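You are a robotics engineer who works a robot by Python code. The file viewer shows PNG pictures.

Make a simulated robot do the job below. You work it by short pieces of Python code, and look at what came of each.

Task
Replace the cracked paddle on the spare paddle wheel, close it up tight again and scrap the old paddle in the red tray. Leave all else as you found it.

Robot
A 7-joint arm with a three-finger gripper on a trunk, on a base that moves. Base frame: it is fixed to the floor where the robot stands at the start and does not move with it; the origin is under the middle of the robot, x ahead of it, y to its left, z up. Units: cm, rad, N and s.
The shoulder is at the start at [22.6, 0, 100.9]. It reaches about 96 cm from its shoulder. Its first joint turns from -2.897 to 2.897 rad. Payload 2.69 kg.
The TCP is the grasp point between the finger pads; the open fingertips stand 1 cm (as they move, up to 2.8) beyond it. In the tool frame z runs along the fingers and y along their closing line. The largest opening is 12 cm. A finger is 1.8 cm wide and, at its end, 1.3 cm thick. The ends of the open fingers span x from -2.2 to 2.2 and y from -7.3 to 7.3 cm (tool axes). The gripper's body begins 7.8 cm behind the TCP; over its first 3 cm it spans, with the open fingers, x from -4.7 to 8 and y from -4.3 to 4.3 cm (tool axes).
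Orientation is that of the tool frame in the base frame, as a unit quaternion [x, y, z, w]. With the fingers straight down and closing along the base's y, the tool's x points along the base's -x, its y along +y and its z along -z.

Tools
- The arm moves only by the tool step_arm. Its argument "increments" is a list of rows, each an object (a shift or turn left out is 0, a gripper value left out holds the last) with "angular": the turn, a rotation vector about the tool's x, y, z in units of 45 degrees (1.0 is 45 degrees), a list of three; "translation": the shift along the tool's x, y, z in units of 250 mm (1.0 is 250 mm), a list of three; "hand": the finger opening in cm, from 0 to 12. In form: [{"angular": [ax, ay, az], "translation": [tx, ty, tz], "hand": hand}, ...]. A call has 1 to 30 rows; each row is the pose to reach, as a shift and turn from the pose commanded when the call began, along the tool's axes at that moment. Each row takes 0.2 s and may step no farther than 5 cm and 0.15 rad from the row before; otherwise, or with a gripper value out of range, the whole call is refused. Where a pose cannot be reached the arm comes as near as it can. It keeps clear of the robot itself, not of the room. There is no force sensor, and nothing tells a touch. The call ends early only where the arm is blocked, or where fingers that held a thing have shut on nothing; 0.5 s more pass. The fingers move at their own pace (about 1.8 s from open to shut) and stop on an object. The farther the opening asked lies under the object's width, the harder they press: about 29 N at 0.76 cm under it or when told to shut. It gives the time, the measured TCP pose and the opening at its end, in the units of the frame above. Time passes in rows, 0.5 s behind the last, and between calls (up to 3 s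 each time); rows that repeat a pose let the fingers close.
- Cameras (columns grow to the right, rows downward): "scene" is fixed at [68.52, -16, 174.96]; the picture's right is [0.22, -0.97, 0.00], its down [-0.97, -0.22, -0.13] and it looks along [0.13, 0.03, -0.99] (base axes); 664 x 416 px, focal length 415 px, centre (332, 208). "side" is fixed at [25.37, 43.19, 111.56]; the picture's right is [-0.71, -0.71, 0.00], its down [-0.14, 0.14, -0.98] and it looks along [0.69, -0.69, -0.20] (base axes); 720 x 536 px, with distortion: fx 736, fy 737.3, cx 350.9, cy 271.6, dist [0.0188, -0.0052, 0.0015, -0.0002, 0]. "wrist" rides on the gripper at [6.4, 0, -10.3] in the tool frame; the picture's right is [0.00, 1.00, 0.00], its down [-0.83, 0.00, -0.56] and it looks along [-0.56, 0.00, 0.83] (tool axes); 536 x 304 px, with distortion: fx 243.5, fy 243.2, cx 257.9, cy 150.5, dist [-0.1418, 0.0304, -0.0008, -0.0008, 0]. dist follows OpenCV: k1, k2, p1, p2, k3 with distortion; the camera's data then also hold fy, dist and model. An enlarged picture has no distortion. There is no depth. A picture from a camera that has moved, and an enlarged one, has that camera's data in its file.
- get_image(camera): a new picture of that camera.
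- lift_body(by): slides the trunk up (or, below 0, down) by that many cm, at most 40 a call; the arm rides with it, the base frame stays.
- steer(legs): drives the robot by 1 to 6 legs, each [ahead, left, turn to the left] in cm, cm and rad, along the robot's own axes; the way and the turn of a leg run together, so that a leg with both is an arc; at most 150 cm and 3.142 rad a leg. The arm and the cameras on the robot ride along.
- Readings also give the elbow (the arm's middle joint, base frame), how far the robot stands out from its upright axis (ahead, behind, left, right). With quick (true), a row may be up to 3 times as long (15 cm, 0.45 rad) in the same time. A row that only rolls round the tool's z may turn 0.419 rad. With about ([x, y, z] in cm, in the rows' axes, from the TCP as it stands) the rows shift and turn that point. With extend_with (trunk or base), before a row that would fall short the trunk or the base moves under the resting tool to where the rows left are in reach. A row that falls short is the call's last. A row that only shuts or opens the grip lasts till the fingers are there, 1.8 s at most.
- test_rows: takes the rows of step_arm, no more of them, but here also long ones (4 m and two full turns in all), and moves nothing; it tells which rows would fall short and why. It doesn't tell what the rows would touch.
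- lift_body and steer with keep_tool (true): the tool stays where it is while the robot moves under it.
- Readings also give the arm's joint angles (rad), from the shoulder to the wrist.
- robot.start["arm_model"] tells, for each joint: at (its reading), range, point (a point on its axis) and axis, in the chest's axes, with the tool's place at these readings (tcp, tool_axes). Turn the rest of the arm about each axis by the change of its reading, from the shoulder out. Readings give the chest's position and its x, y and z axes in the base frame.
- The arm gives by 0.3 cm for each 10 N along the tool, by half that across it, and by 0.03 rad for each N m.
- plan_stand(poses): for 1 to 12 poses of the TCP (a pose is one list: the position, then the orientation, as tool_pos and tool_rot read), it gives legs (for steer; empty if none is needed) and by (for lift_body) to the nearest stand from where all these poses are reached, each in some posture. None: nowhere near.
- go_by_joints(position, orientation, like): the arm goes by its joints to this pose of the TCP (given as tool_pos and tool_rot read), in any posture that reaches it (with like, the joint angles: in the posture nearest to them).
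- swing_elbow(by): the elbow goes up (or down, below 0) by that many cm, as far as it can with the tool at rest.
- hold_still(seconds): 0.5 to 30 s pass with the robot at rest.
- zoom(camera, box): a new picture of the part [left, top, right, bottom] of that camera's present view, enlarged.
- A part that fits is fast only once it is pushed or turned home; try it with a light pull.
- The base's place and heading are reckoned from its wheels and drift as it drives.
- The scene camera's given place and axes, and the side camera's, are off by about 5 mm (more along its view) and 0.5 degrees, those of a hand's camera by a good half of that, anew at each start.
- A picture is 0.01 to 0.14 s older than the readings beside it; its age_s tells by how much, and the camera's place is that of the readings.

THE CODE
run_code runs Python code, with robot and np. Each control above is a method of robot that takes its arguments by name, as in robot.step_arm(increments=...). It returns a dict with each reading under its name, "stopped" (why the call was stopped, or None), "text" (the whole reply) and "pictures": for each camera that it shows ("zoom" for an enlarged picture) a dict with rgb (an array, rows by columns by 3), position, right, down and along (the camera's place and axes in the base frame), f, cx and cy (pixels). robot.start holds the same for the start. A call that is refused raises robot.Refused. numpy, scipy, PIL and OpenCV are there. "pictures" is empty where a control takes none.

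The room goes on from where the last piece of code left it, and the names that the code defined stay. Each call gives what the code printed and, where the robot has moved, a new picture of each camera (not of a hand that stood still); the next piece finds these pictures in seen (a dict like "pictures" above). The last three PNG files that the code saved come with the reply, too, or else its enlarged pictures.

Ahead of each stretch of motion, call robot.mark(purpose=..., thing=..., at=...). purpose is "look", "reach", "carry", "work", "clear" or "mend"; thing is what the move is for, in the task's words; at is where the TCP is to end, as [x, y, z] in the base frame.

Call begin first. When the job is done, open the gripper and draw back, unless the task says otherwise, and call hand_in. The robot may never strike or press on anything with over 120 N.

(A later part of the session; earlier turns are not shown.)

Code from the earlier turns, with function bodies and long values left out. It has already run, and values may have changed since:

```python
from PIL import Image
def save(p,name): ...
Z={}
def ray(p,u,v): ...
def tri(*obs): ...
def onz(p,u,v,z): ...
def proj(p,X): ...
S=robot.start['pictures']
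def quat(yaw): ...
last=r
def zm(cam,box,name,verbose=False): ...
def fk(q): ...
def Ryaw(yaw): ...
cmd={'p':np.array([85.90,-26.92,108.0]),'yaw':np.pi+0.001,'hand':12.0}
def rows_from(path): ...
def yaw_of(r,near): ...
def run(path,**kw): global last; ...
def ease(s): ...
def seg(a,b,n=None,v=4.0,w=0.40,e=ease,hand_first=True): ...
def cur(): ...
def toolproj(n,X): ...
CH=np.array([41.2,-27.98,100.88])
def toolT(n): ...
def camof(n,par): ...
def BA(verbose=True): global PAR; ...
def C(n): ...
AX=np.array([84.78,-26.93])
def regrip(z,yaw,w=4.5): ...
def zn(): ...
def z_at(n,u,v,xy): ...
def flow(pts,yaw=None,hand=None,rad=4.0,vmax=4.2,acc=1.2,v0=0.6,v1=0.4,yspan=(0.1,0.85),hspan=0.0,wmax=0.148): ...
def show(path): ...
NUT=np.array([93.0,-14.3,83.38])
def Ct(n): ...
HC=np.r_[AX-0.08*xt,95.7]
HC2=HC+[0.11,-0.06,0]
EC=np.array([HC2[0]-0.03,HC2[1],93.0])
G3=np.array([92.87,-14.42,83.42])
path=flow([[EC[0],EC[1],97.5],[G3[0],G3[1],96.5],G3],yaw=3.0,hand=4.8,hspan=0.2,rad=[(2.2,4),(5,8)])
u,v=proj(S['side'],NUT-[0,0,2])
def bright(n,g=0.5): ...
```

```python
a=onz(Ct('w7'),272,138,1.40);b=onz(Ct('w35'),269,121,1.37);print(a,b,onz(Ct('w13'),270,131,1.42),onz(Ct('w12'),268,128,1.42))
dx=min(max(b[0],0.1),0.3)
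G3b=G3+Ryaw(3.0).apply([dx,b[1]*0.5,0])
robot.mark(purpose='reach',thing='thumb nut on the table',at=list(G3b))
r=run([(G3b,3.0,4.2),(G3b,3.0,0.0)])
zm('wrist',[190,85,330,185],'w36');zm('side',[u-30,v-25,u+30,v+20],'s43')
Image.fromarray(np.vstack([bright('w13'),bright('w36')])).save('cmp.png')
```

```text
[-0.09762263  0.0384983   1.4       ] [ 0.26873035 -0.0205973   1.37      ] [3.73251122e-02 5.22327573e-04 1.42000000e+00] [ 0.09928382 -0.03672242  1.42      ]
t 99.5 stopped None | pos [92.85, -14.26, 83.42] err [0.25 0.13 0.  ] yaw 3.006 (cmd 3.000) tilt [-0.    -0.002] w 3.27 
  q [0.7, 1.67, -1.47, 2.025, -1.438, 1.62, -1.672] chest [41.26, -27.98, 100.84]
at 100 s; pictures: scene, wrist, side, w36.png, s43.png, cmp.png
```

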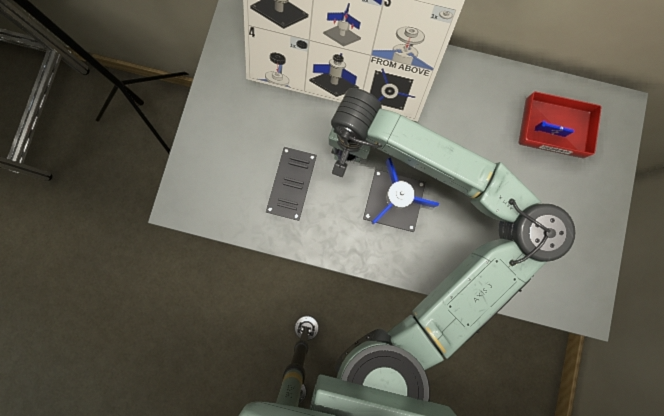

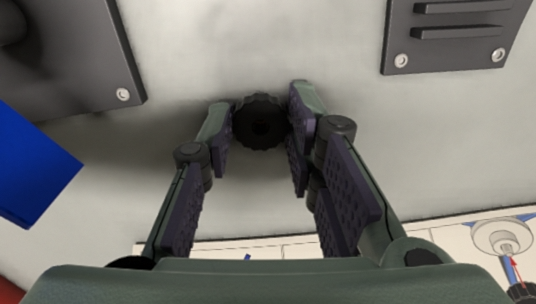

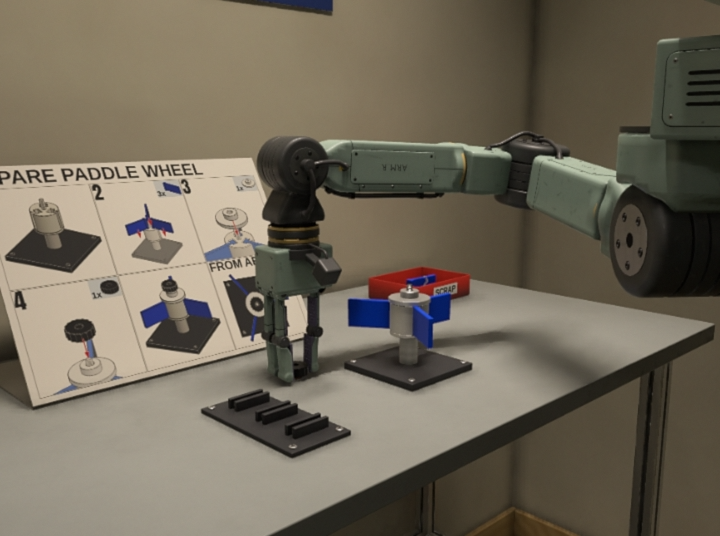

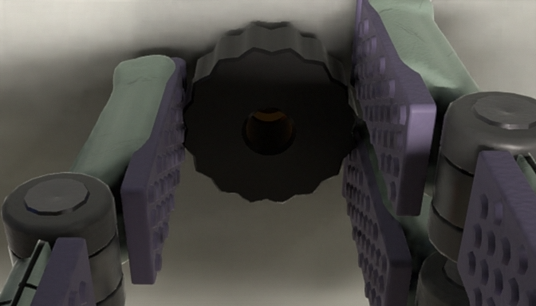

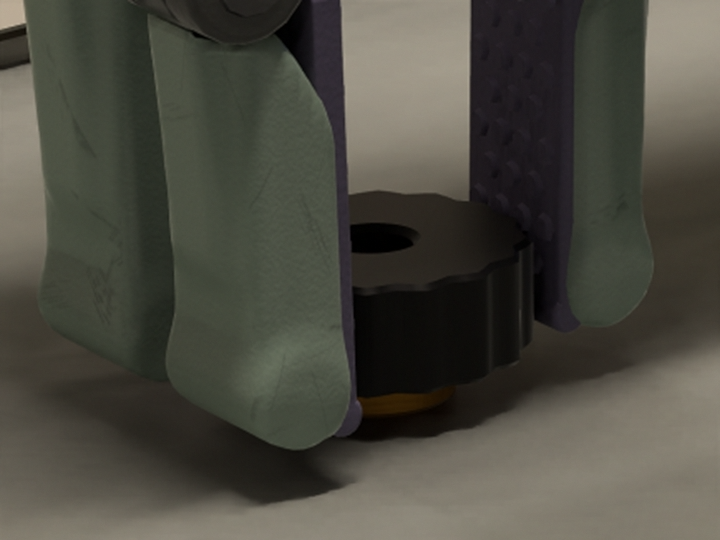

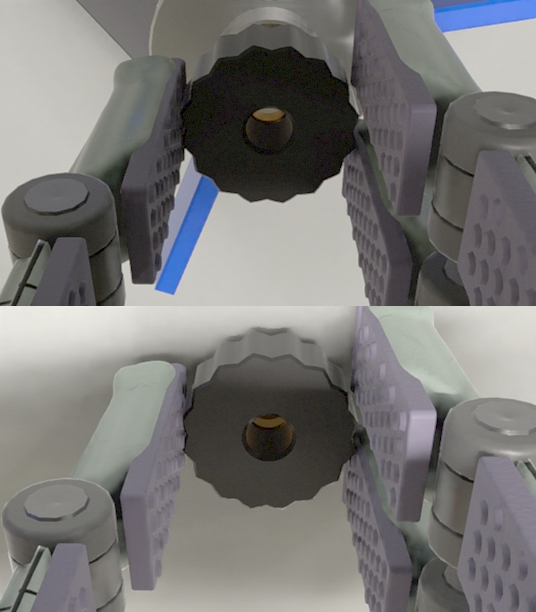

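```python
HN=np.array([84.83,-26.92,95.0])
robot.mark(purpose='carry',thing='thumb nut onto the stud',at=[HN[0],HN[1],94.4])
path=flow([[G3b[0],G3b[1],97.3],[HN[0],HN[1],97.3],HN],yaw=4.02,rad=[(7,4),(4,1.8)],v0=0.4,v1=0.3,acc=1.0,yspan=(0.12,0.85))
r=run(path)
print(fk(last['joint angles'])[:3,3]+CH)
zm('wrist',[190,85,330,185],'w37');zm('wrist',[205,45,315,125],'w38');zm('side',[380,268,440,313],'s44');zm('scene',[380,175,425,211],'c14')
Image.fromarray(np.vstack([bright('w13'),bright('w37'),bright('w38',0.7)])).save('cmp.png')
```

```text
t 102.6 stopped None | pos [85.06, -26.9, 95.16] err [0.23 0.02 0.16] yaw 4.020 (cmd 4.020) tilt [-0.004  0.003] w 3.27 
  q [1.119, 1.756, -1.121, 2.227, -1.134, 1.798, -2.819] chest [41.23, -28.06, 100.89]
[ 84.81164184 -26.88158672  95.05695035]
at 103 s; pictures: scene, wrist, side, s44.png, c14.png, cmp.png
```

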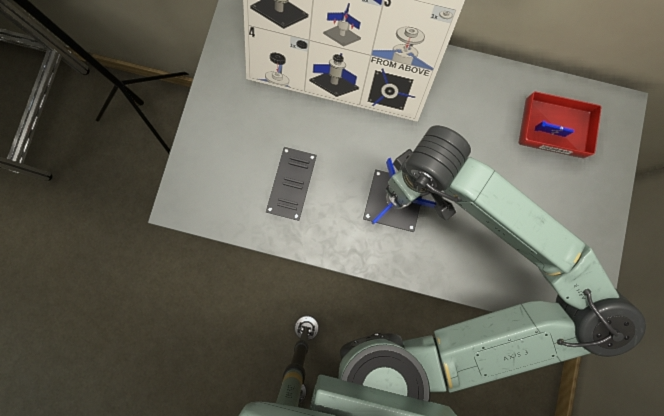

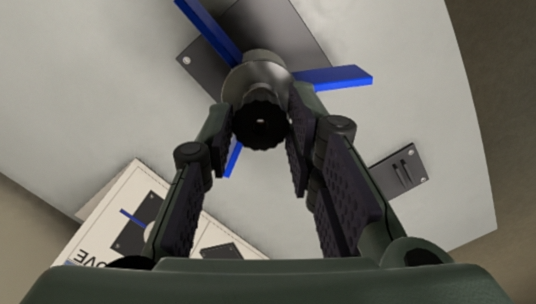

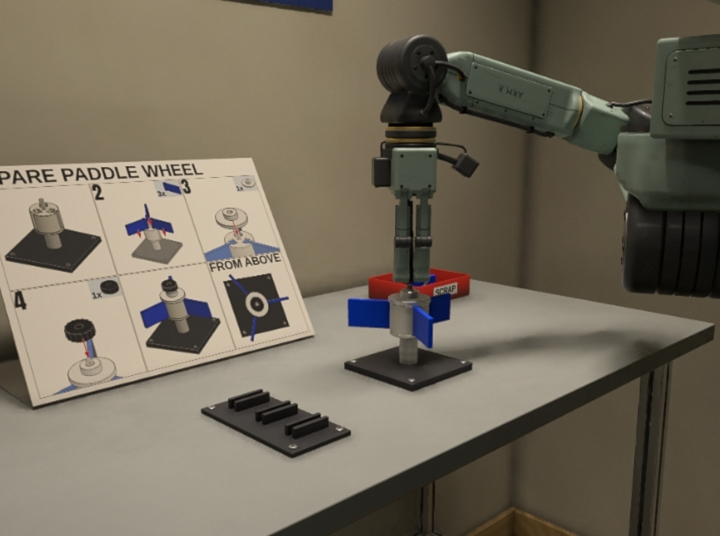

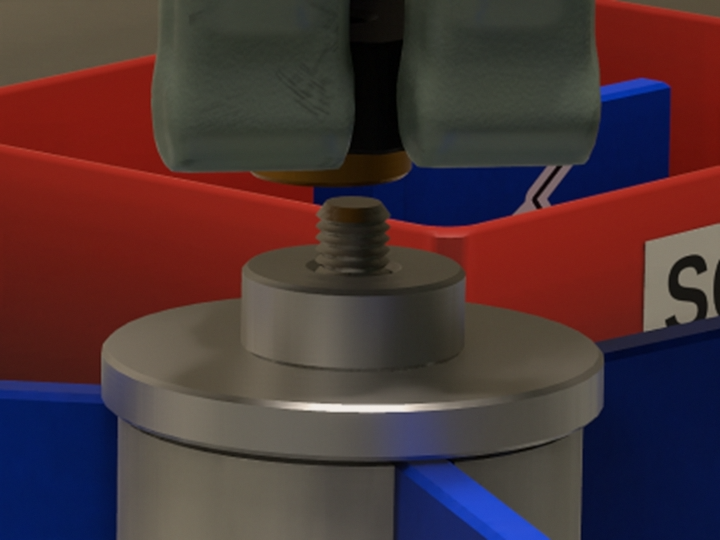

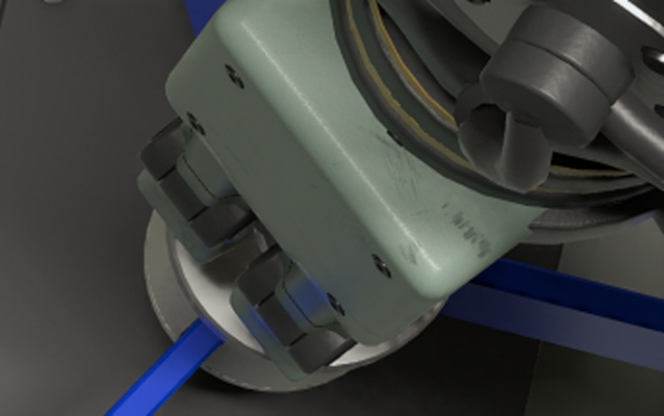

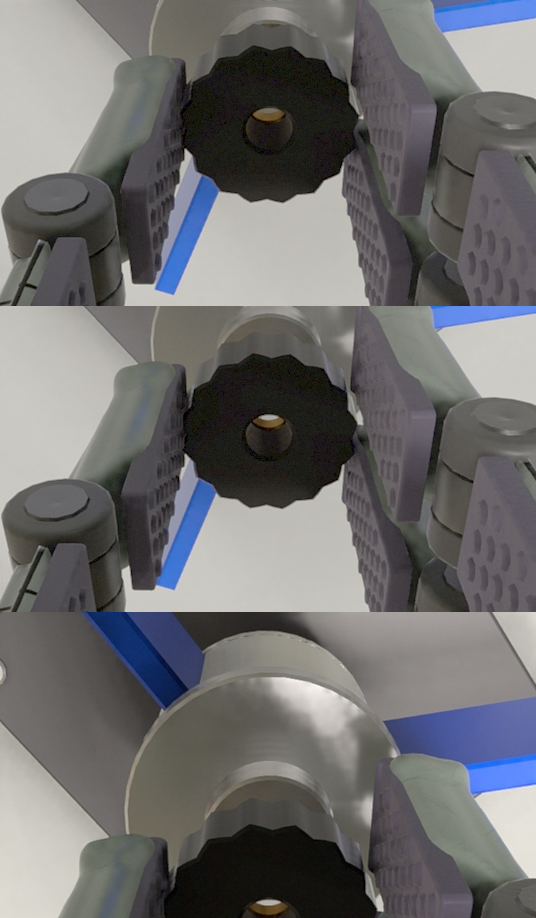

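```python
HN2=HN+[-0.15,-0.14,0]
robot.mark(purpose='work',thing='start the thumb nut on the stud',at=[HN2[0],HN2[1],94.35])
r=run([(HN2+[0,0,-d],4.02,0.0) for d in (0.05,0.25,0.45,0.65)])
print(fk(last['joint angles'])[:3,3]+CH)
zm('wrist',[190,85,330,185],'w39');zm('side',[380,268,440,313],'s45')
Image.fromarray(np.vstack([bright('w12'),bright('w39')])).save('cmp.png')
```

```text
t 103.5 stopped None | pos [84.82, -27.11, 94.67] err [ 0.14 -0.05  0.32] yaw 4.020 (cmd 4.020) tilt [-0.002  0.004] w 3.27 
  q [1.127, 1.747, -1.127, 2.241, -1.147, 1.792, -2.817] chest [41.21, -28.07, 100.91]
[ 84.71319221 -27.02635001  94.55984561]
at 104 s; pictures: scene, wrist, side, w39.png, s45.png, cmp.png
```

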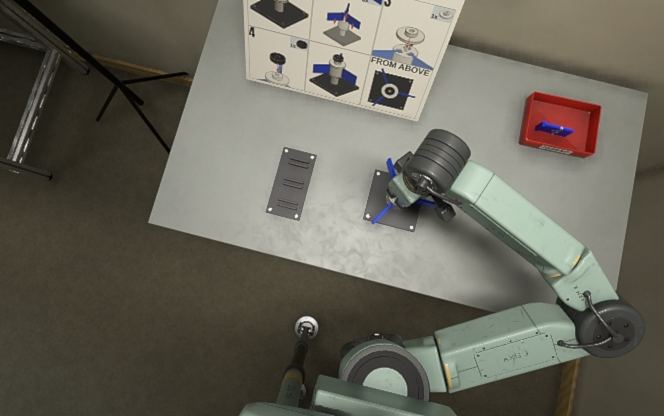

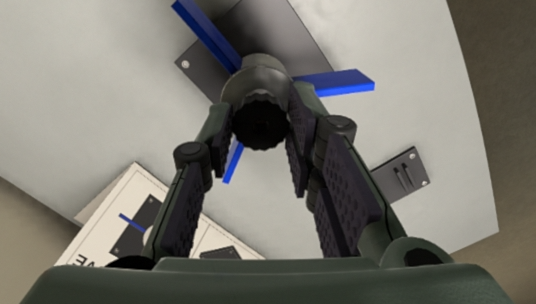

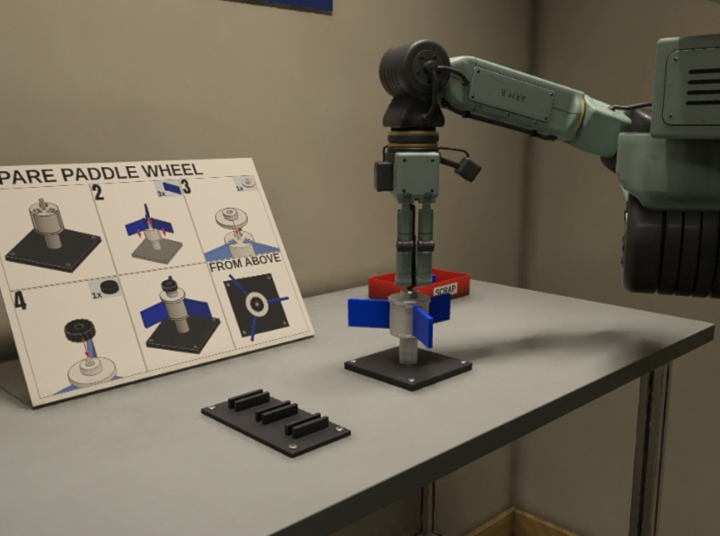

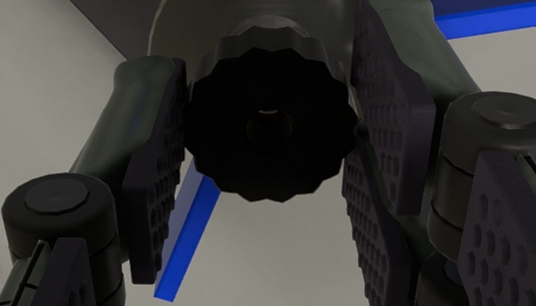

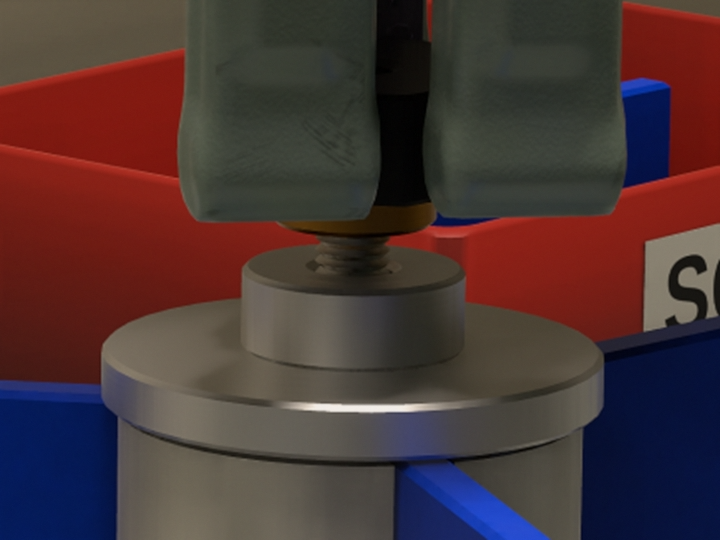

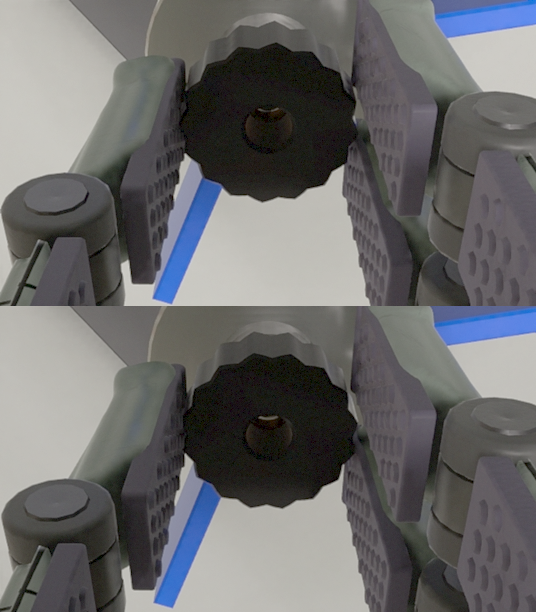

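```python
robot.mark(purpose='work',thing='screw the thumb nut on',at=[*AX,94.25])
path=seg(cur(),(np.r_[AX,94.25],-1.72,0.0),w=0.34)
p0=cmd['p'].copy()
path=[(np.r_[p0[:2]+(AX+[0,-0.02]-p0[:2])*min(1,(4.02-y)/2.0),p[2]],y,h) for p,y,h in path]
r=run(path,quick=True)
print(fk(last['joint angles'])[:3,3]+CH)
zm('wrist',[190,85,330,185],'w40');zm('side',[380,268,440,313],'s46')
Image.fromarray(np.hstack([Z[n]['rgb'][30:330,180:420] for n in ('s17','s46','s15')])).resize((1440,600)).save('cmp.png')
```

```text
t 108.3 stopped None | pos [84.84, -26.99, 94.38] err [ 0.06 -0.04  0.13] yaw -1.718 (cmd -1.720) tilt [-0.002 -0.004] w 3.27 
  q [1.22, 1.969, -1.222, 2.241, -1.047, 1.58, 2.812] chest [41.21, -28.08, 100.94]
[ 84.74469612 -27.06180333  94.39053666]
at 108 s; pictures: scene, wrist, side, w40.png, s46.png, cmp.png
```

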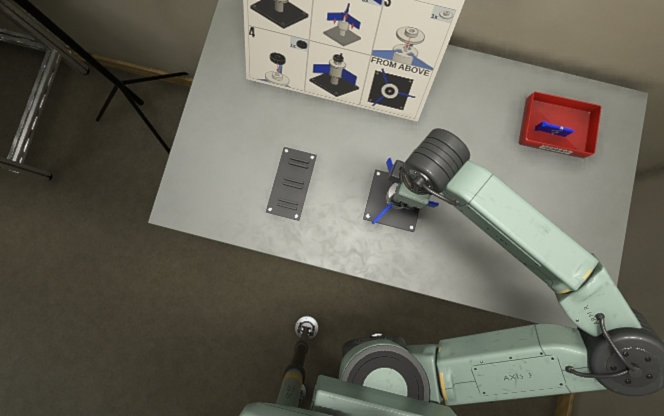

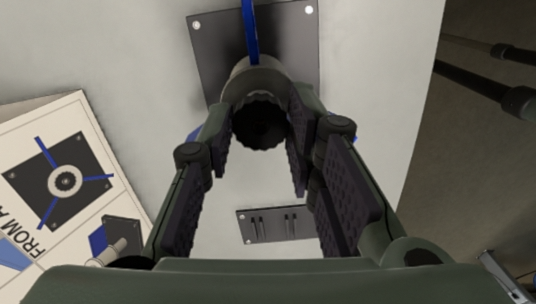

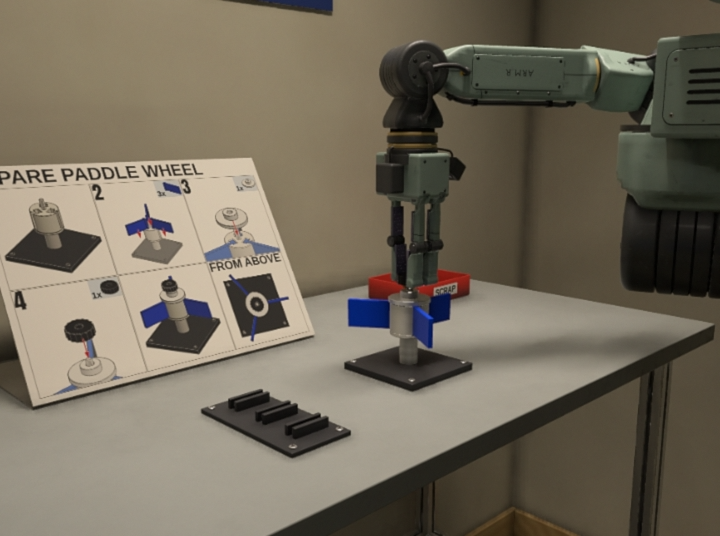

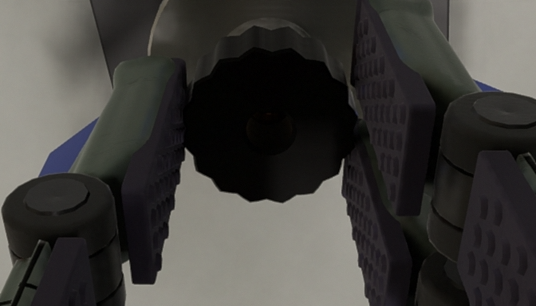

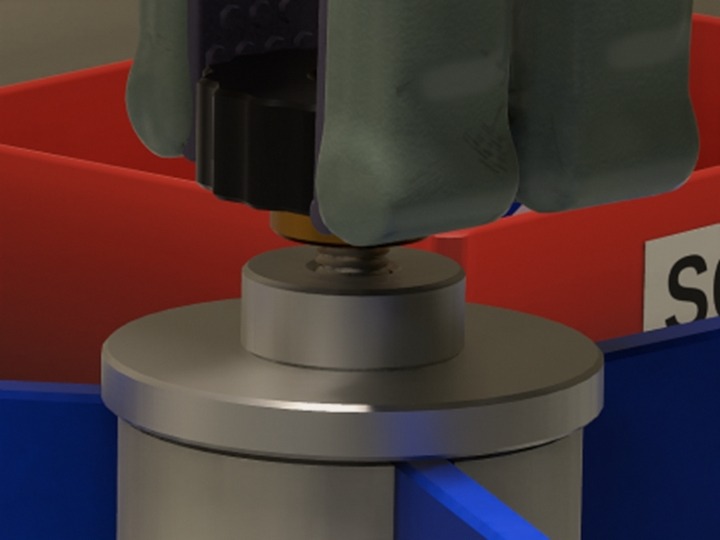

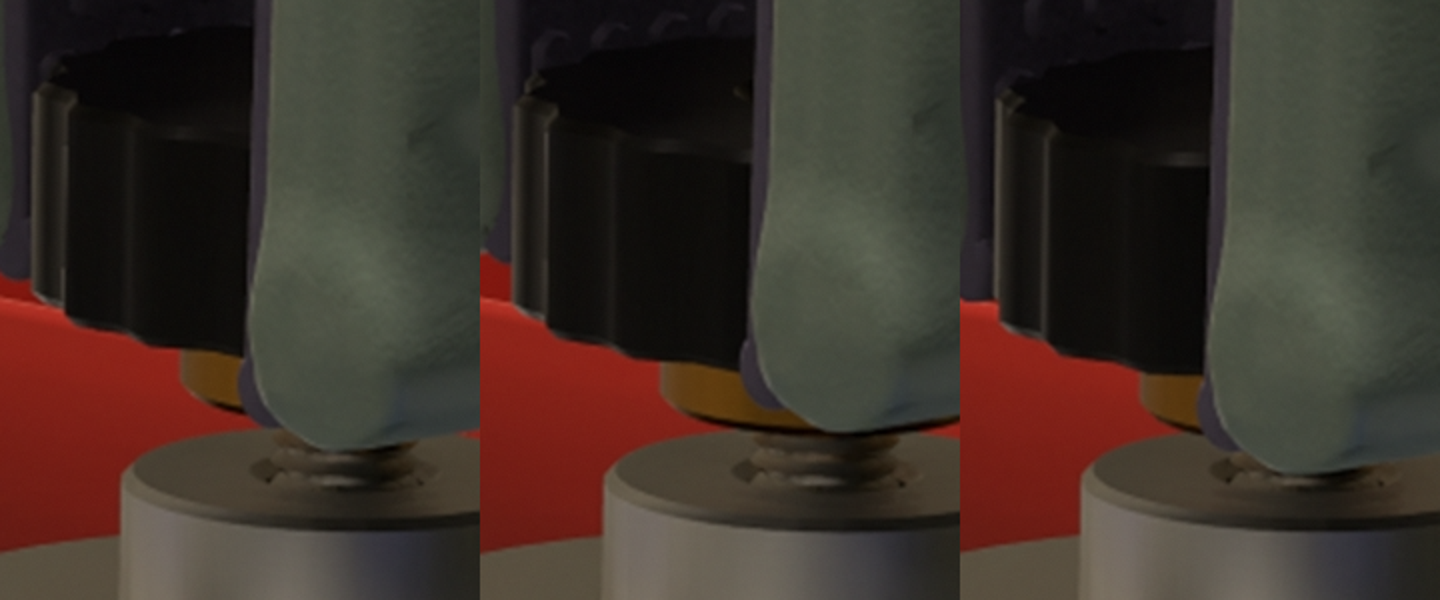

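```python
turned=2.95*2*np.pi
robot.mark(purpose='work',thing='screw the thumb nut on',at=[*AX,94.1])
for i in range(2):
    regrip(zn()-0.03,4.02)
    assert 3.1<last['gripper_width']<3.45
    turned-=5.74
    r=run(seg(cur(),(np.r_[AX,zn()-0.06],-1.72,0.0),w=0.40),quick=True)
    zm('side',[380,268,440,313],'s%d'%(47+i))
    if r['stopped']:break
print(turned/2/np.pi)
Image.fromarray(np.hstack([Z[n]['rgb'][30:330,180:420] for n in ('s13','s48','s11')])).resize((1440,600)).save('cmp.png')
```

```text
t 113.0 stopped None | pos [84.79, -27.02, 94.37] err [ 0.01 -0.09  0.03] yaw 4.026 (cmd 4.020) tilt [-0.005 -0.003] w 3.27 
  q [1.119, 1.737, -1.129, 2.241, -1.155, 1.805, -2.815] chest [41.22, -28.05, 100.91]
t 117.0 stopped None | pos [84.88, -26.98, 94.2] err [ 0.1  -0.05  0.01] yaw -1.721 (cmd -1.720) tilt [-0.002 -0.004] w 3.27 
  q [1.216, 1.963, -1.227, 2.244, -1.056, 1.58, 2.822] chest [41.3, -28.06, 100.95]
t 122.0 stopped None | pos [84.91, -26.98, 94.11] err [ 0.13 -0.05 -0.11] yaw 4.024 (cmd 4.020) tilt [-0.004  0.   ] w 3.27 
  q [1.121, 1.738, -1.133, 2.243, -1.155, 1.796, -2.815] chest [41.25, -28.01, 100.79]
t 126.0 stopped None | pos [84.78, -26.96, 94.08] err [ 0.   -0.03 -0.  ] yaw -1.721 (cmd -1.720) tilt [-0.006  0.   ] w 3.27 
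  q [1.213, 1.953, -1.225, 2.243, -1.056, 1.585, 2.824] chest [41.25, -28.0, 100.81]
1.1229012533050418
at 126 s; pictures: scene, wrist, side, s47.png, s48.png, cmp.png
```

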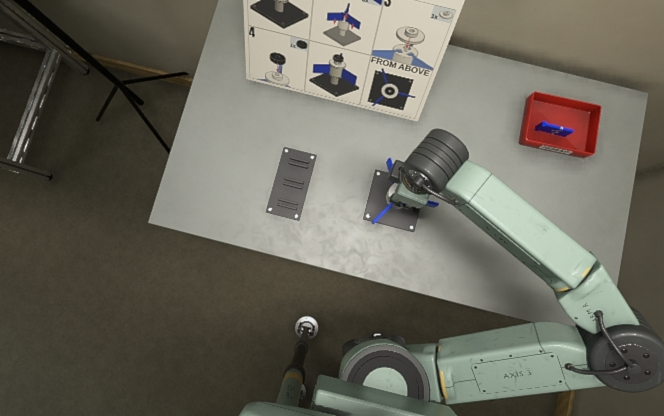

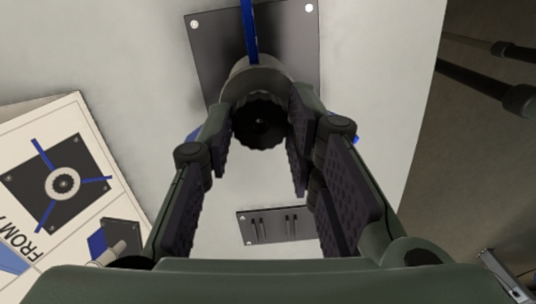

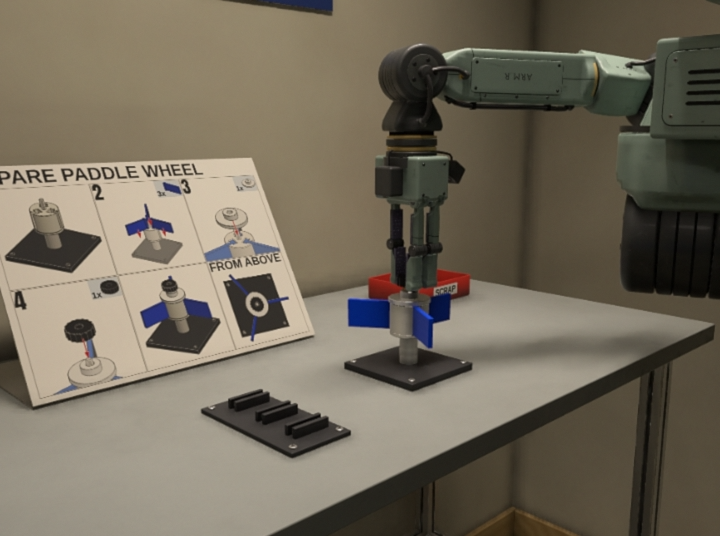

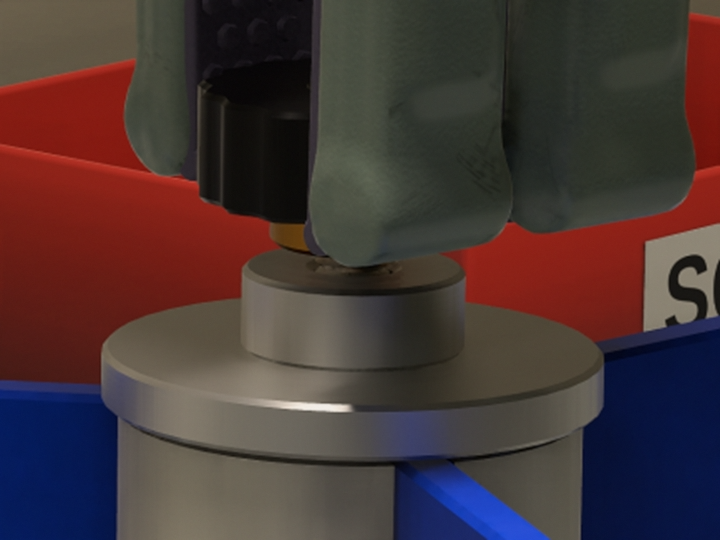

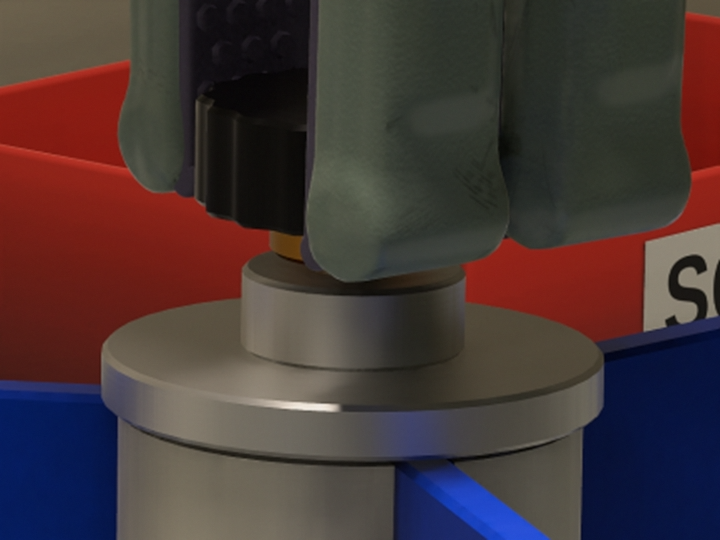

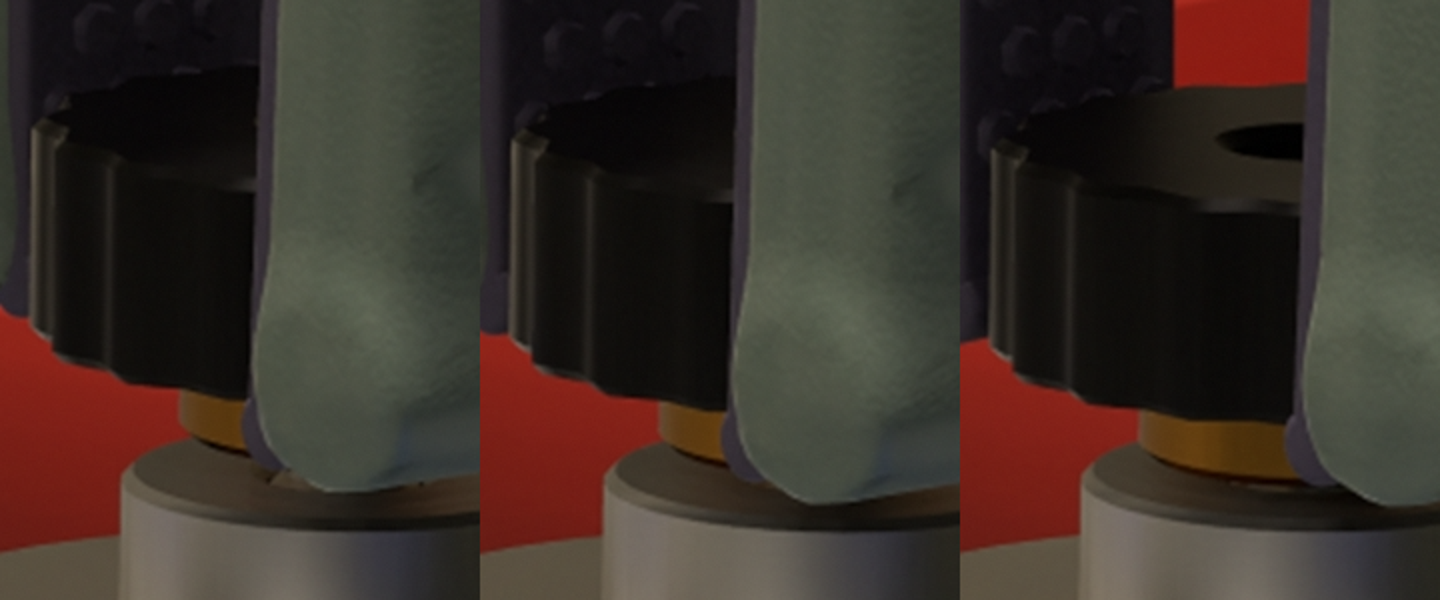

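```python
turned=1.22*2*np.pi
robot.mark(purpose='work',thing='screw the thumb nut on',at=[*AX,94.0])
regrip(zn()-0.03,4.02)
zm('wrist',[190,85,330,185],'w41')
turned-=5.74
r=run(seg(cur(),(np.r_[AX,zn()-0.05],-1.72,0.0),w=0.38),quick=True)
zm('wrist',[190,85,330,185],'w42');zm('side',[380,268,440,313],'s49')
Image.fromarray(np.hstack([Z[n]['rgb'][30:330,180:420] for n in ('s11','s49','s8')])).resize((1440,600)).save('cmp.png')
Image.fromarray(np.vstack([bright('w41'),bright('w42')])).save('cmp2.png')
def edge(n,cols=(276,296)):
    a=Z[n]['rgb'].astype(float)[190:275,cols[0]:cols[1]];pr=(a[...,0]-a[...,2]).mean(1);m=pr.max();i=np.argmax(pr>m/2)
    j=len(pr)-1-np.argmax(pr[::-1]>m*0.6)
    return round(190+i-1+(m/2-pr[i-1])/(pr[i]-pr[i-1]),1),190+j
print({n:edge(n) for n in ('s7','s8','s9','s11','s13','s15','s17','s46','s47','s48','s49')})
```

```text
t 130.8 stopped None | pos [84.8, -26.92, 94.12] err [ 0.02  0.01 -0.  ] yaw 4.021 (cmd 4.020) tilt [-0.001  0.002] w 3.27 
  q [1.124, 1.744, -1.14, 2.244, -1.155, 1.785, -2.815] chest [41.25, -28.0, 100.84]
t 135.0 stopped None | pos [84.83, -26.79, 94.05] err [0.05 0.14 0.06] yaw -1.727 (cmd -1.720) tilt [-0.004  0.002] w 3.27 
  q [1.211, 1.951, -1.23, 2.246, -1.061, 1.581, 2.829] chest [41.21, -27.95, 100.98]
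{'s7': (np.float64(248.2), np.int64(272)), 's8': (np.float64(248.2), np.int64(272)), 's9': (np.float64(247.9), np.int64(271)), 's11': (np.float64(237.8), np.int64(261)), 's13': (np.float64(227.7), np.int64(250)), 's15': (np.float64(217.2), np.int64(247)), 's17': (np.float64(206.6), np.int64(246)), 's46': (np.float64(212.3), np.int64(247)), 's47': (np.float64(223.1), np.int64(248)), 's48': (np.float64(233.5), np.int64(256)), 's49': (np.float64(242.6), np.int64(269))}
at 135 s; pictures: scene, wrist, side, s49.png, cmp.png, cmp2.png
```

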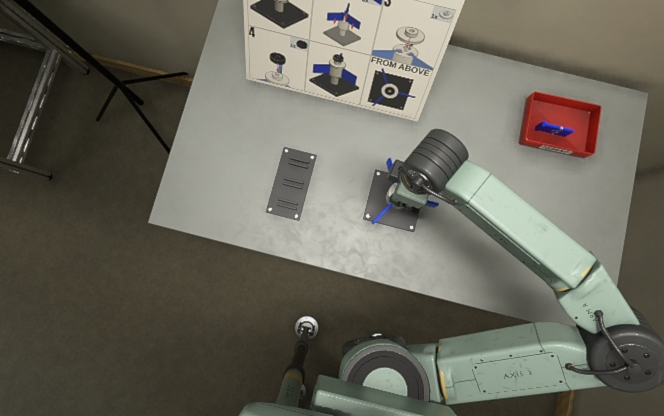

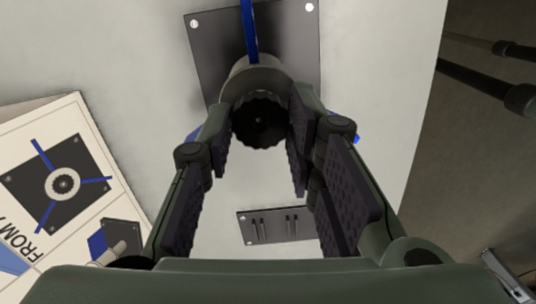

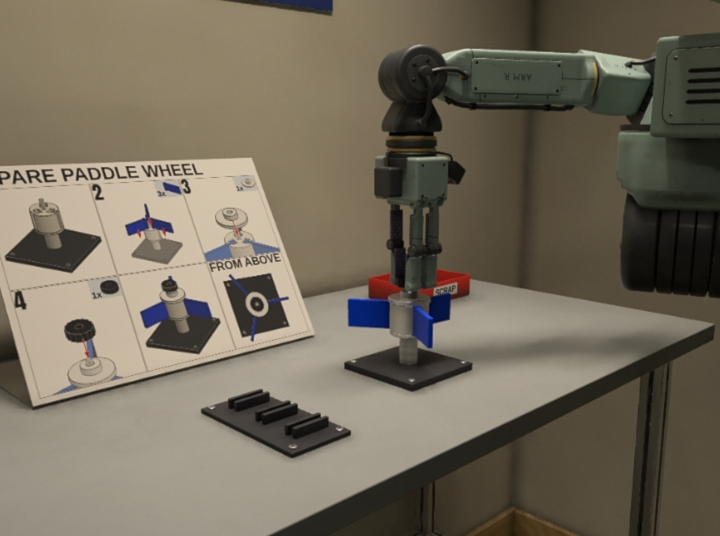

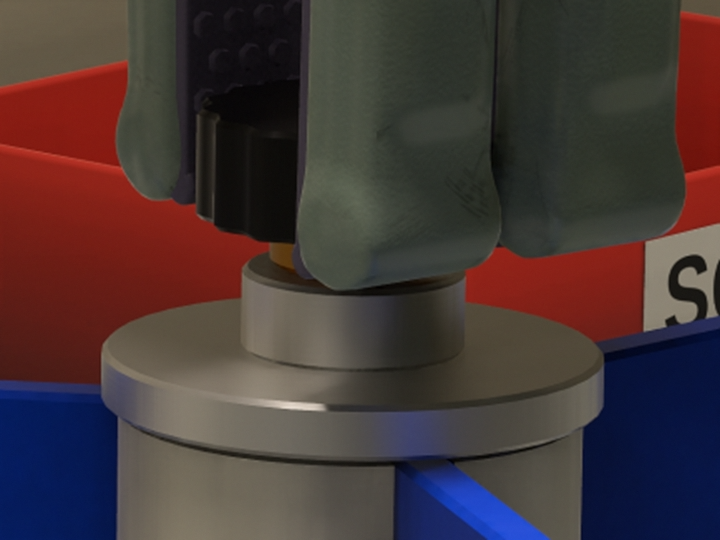

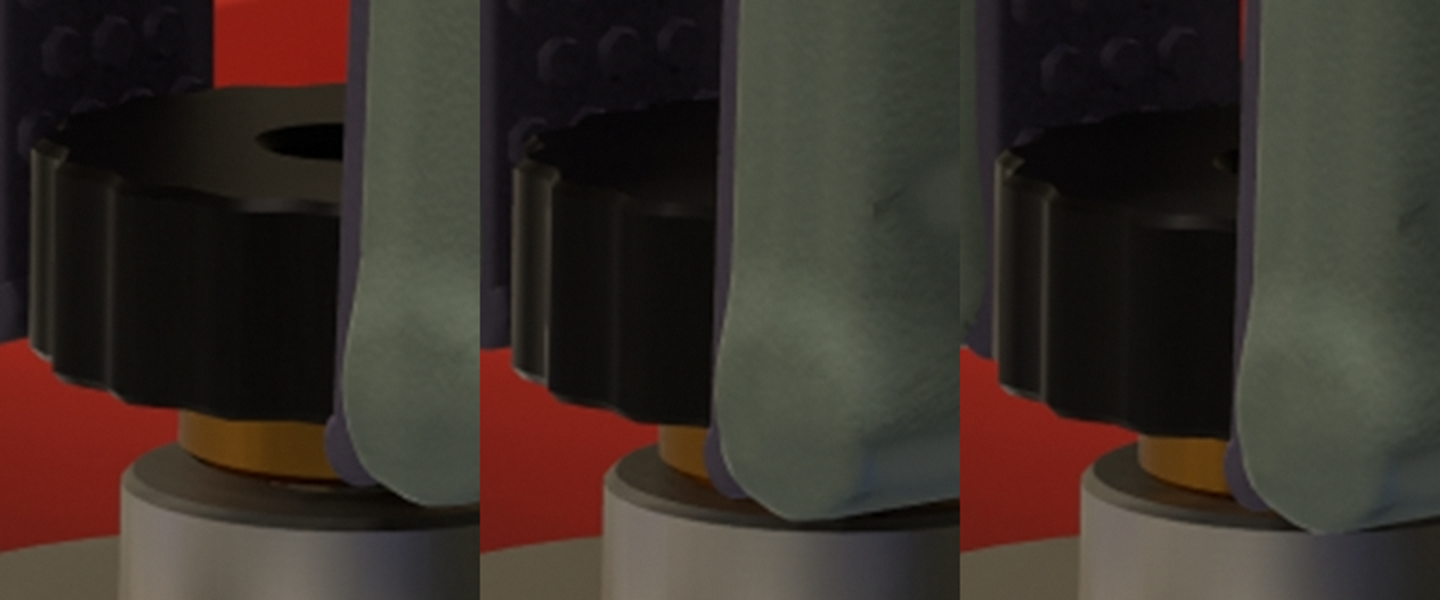

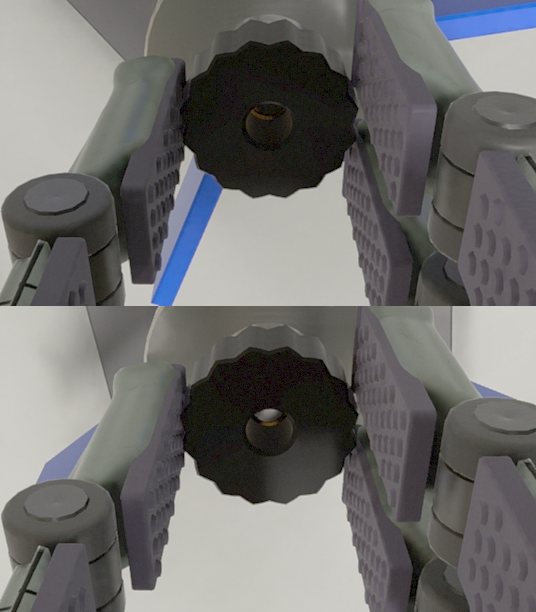

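```python
robot.mark(purpose='work',thing='tighten the thumb nut',at=[*AX,93.92])
regrip(94.0,2.4)
zm('wrist',[190,85,330,185],'w43');zm('side',[380,268,440,313],'s50')
r=run(seg(cur(),(np.r_[AX,93.92],2.4-2.8,0.0),w=0.28),quick=True)
zm('wrist',[190,85,330,185],'w44');zm('side',[380,268,440,313],'s51')
Image.fromarray(np.vstack([bright('w43'),bright('w44')])).save('cmp2.png')
print({n:edge(n) for n in ('s7','s49','s50','s51')})
```

```text
t 139.2 stopped None | pos [84.75, -26.79, 93.97] err [-0.03  0.14 -0.03] yaw 2.405 (cmd 2.400) tilt [0.001 0.002] w 3.32 
  q [1.152, 1.801, -1.166, 2.248, -1.133, 1.726, -1.222] chest [41.36, -28.02, 100.85]
t 142.3 stopped None | pos [84.78, -26.75, 93.92] err [0.   0.18 0.  ] yaw -0.387 (cmd -0.400) tilt [0.002 0.002] w 3.27 
  q [1.204, 1.925, -1.216, 2.251, -1.077, 1.604, 1.508] chest [41.38, -28.0, 100.88]
{'s7': (np.float64(248.2), np.int64(272)), 's49': (np.float64(242.6), np.int64(269)), 's50': (np.float64(242.8), np.int64(268)), 's51': (np.float64(248.4), np.int64(272))}
at 142 s; pictures: scene, wrist, side, w44.png, s51.png, cmp2.png
```

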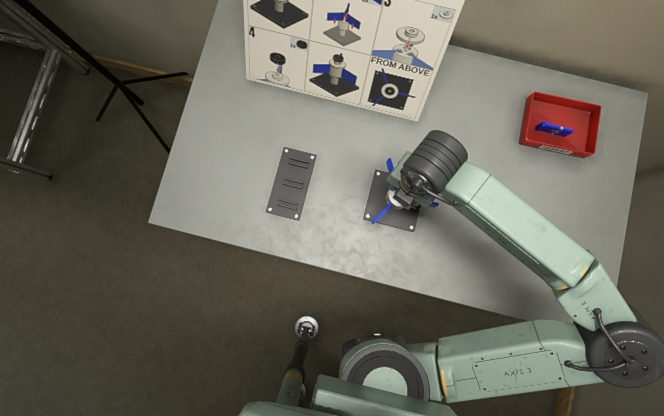

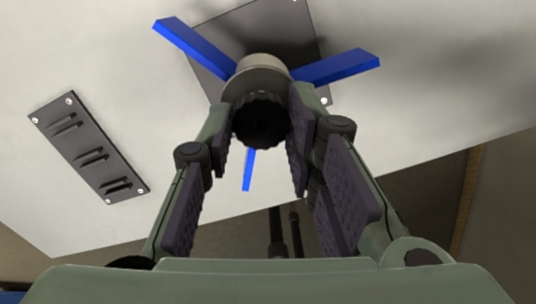

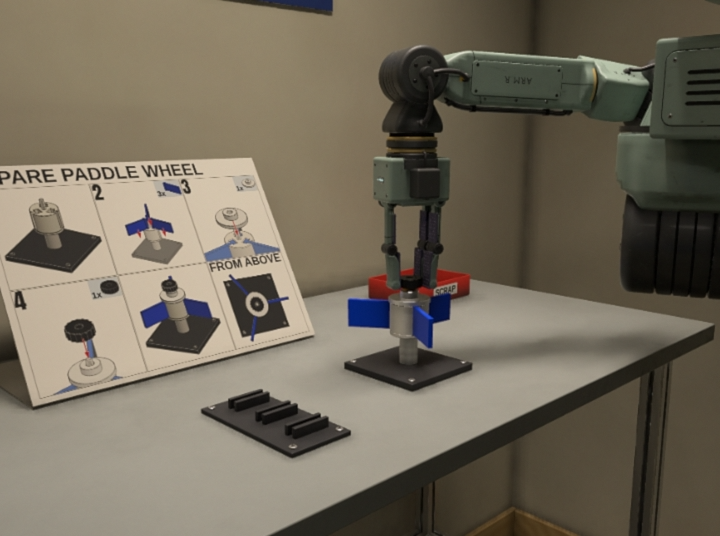

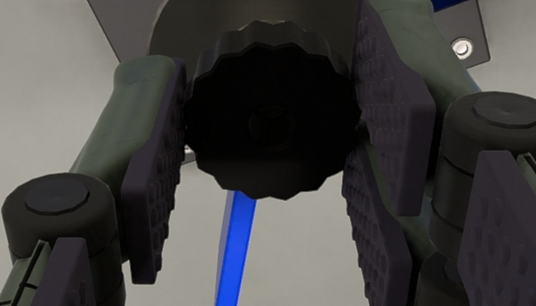

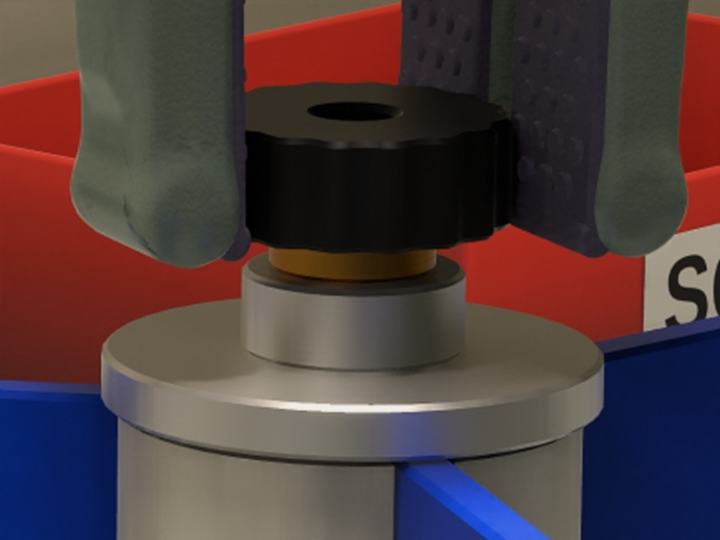

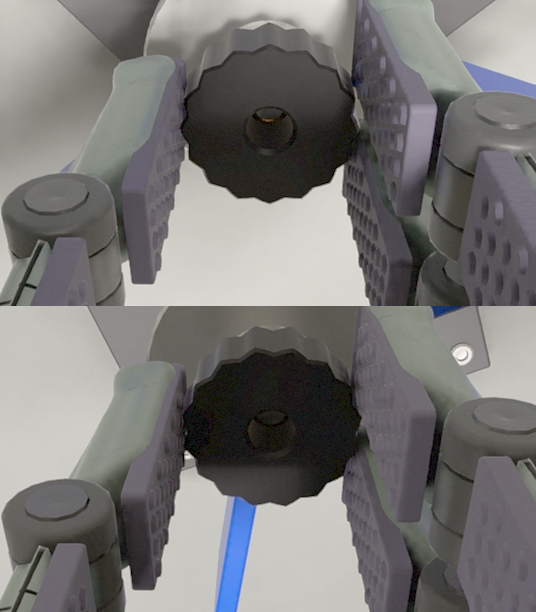

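```python
p=cmd['p'].copy();y=cmd['yaw']
r=run([(p,y-a,0.0) for a in (0.08,0.18,0.28)])
zm('wrist',[190,85,330,185],'w45');zm('side',[380,268,440,313],'s52')
Image.fromarray(np.vstack([bright('w44'),bright('w45')])).save('cmp2.png')
Image.fromarray(np.vstack([bright(n)[70:300,150:560] for n in ('s7','s51','s52')])).resize((615,1035)).save('cmp.png')
print({n:edge(n) for n in ('s7','s51','s52')})
```

```text
t 143.3 stopped None | pos [84.8, -26.82, 93.92] err [0.02 0.11 0.  ] yaw -0.664 (cmd -0.680) tilt [0.003 0.003] w 3.27 
  q [1.204, 1.918, -1.211, 2.251, -1.08, 1.611, 1.787] chest [41.37, -28.0, 100.84]
{'s7': (np.float64(248.2), np.int64(272)), 's51': (np.float64(248.4), np.int64(272)), 's52': (np.float64(248.2), np.int64(271))}
at 143 s; pictures: scene, wrist, side, s52.png, cmp2.png, cmp.png
```

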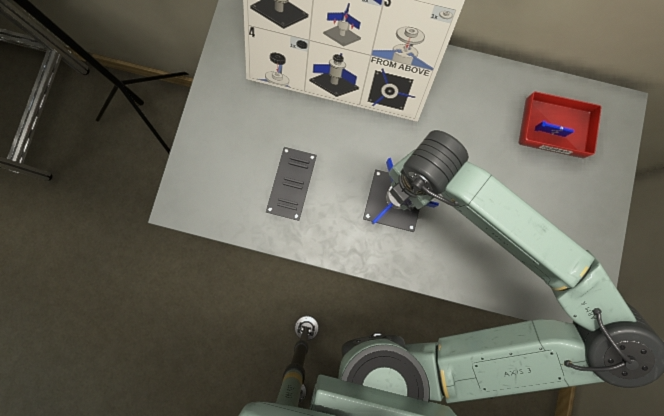

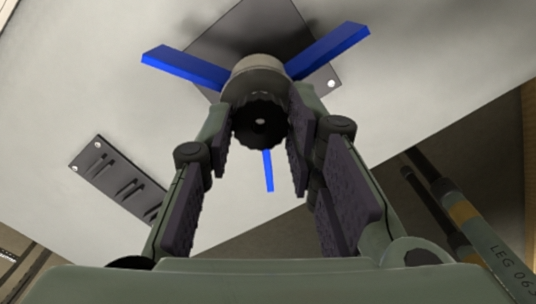

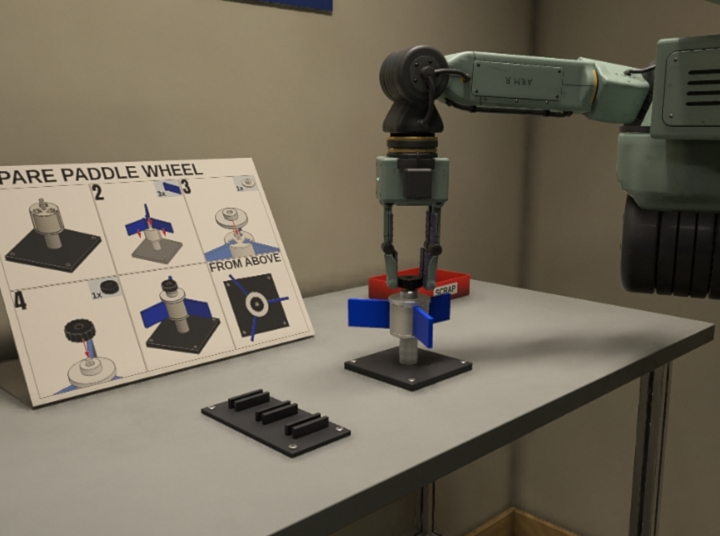

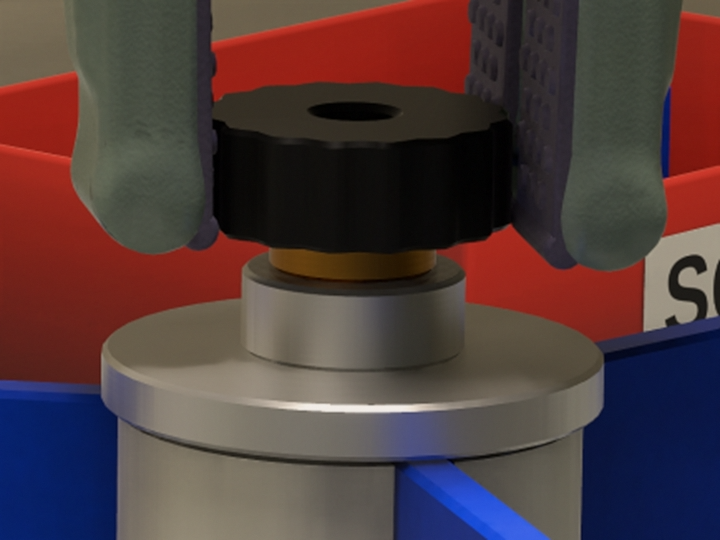

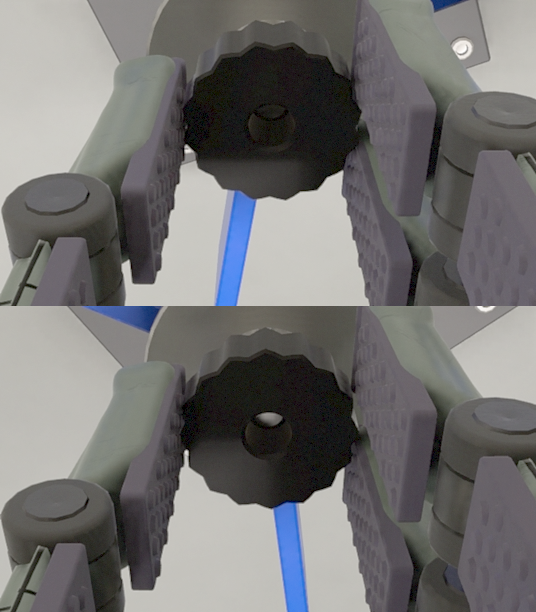

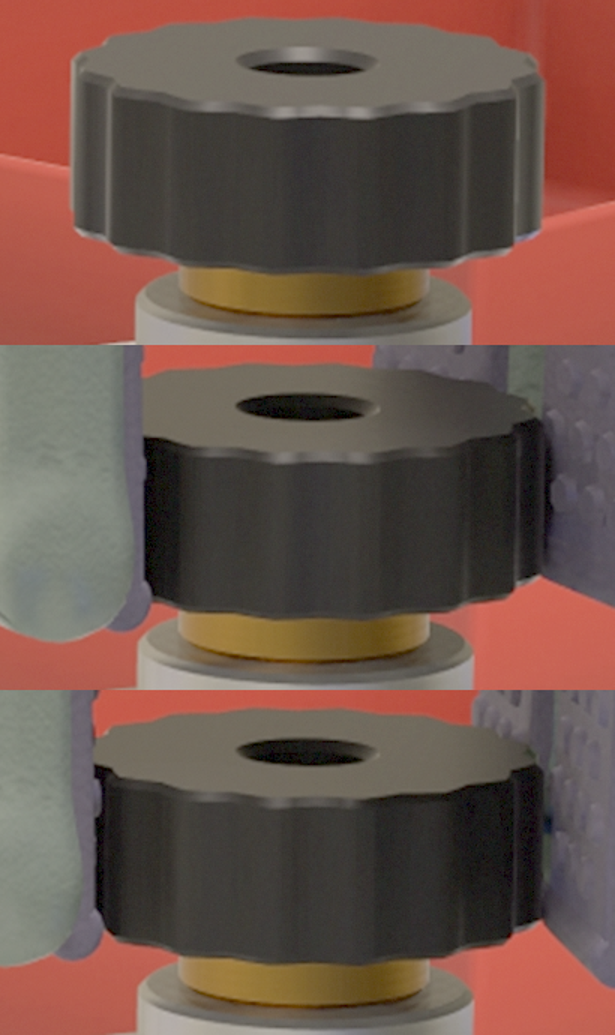

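```python
END=np.r_[AX,108.0]
robot.mark(purpose='clear',thing='thumb nut',at=list(END))
p=cmd['p'].copy();y=cmd['yaw']
path=[(p,y,4.8)]+seg((p,y,4.8),(END,y,9.0),n=6)
r=run(path)
zm('side',[335,265,485,395],'f1');zm('scene',[350,150,450,235],'f2');zm('scene',[500,80,620,170],'f3')
```

```text
t 145.5 stopped None | pos [84.77, -27.09, 107.91] err [-0.01 -0.16 -0.09] yaw -0.681 (cmd -0.680) tilt [0.005 0.002] w 9.01 
  q [1.189, 2.07, -0.974, 1.984, -0.853, 1.831, 1.731] chest [41.36, -28.01, 101.0]
at 145 s; pictures: scene, wrist, side, f1.png, f2.png, f3.png
```

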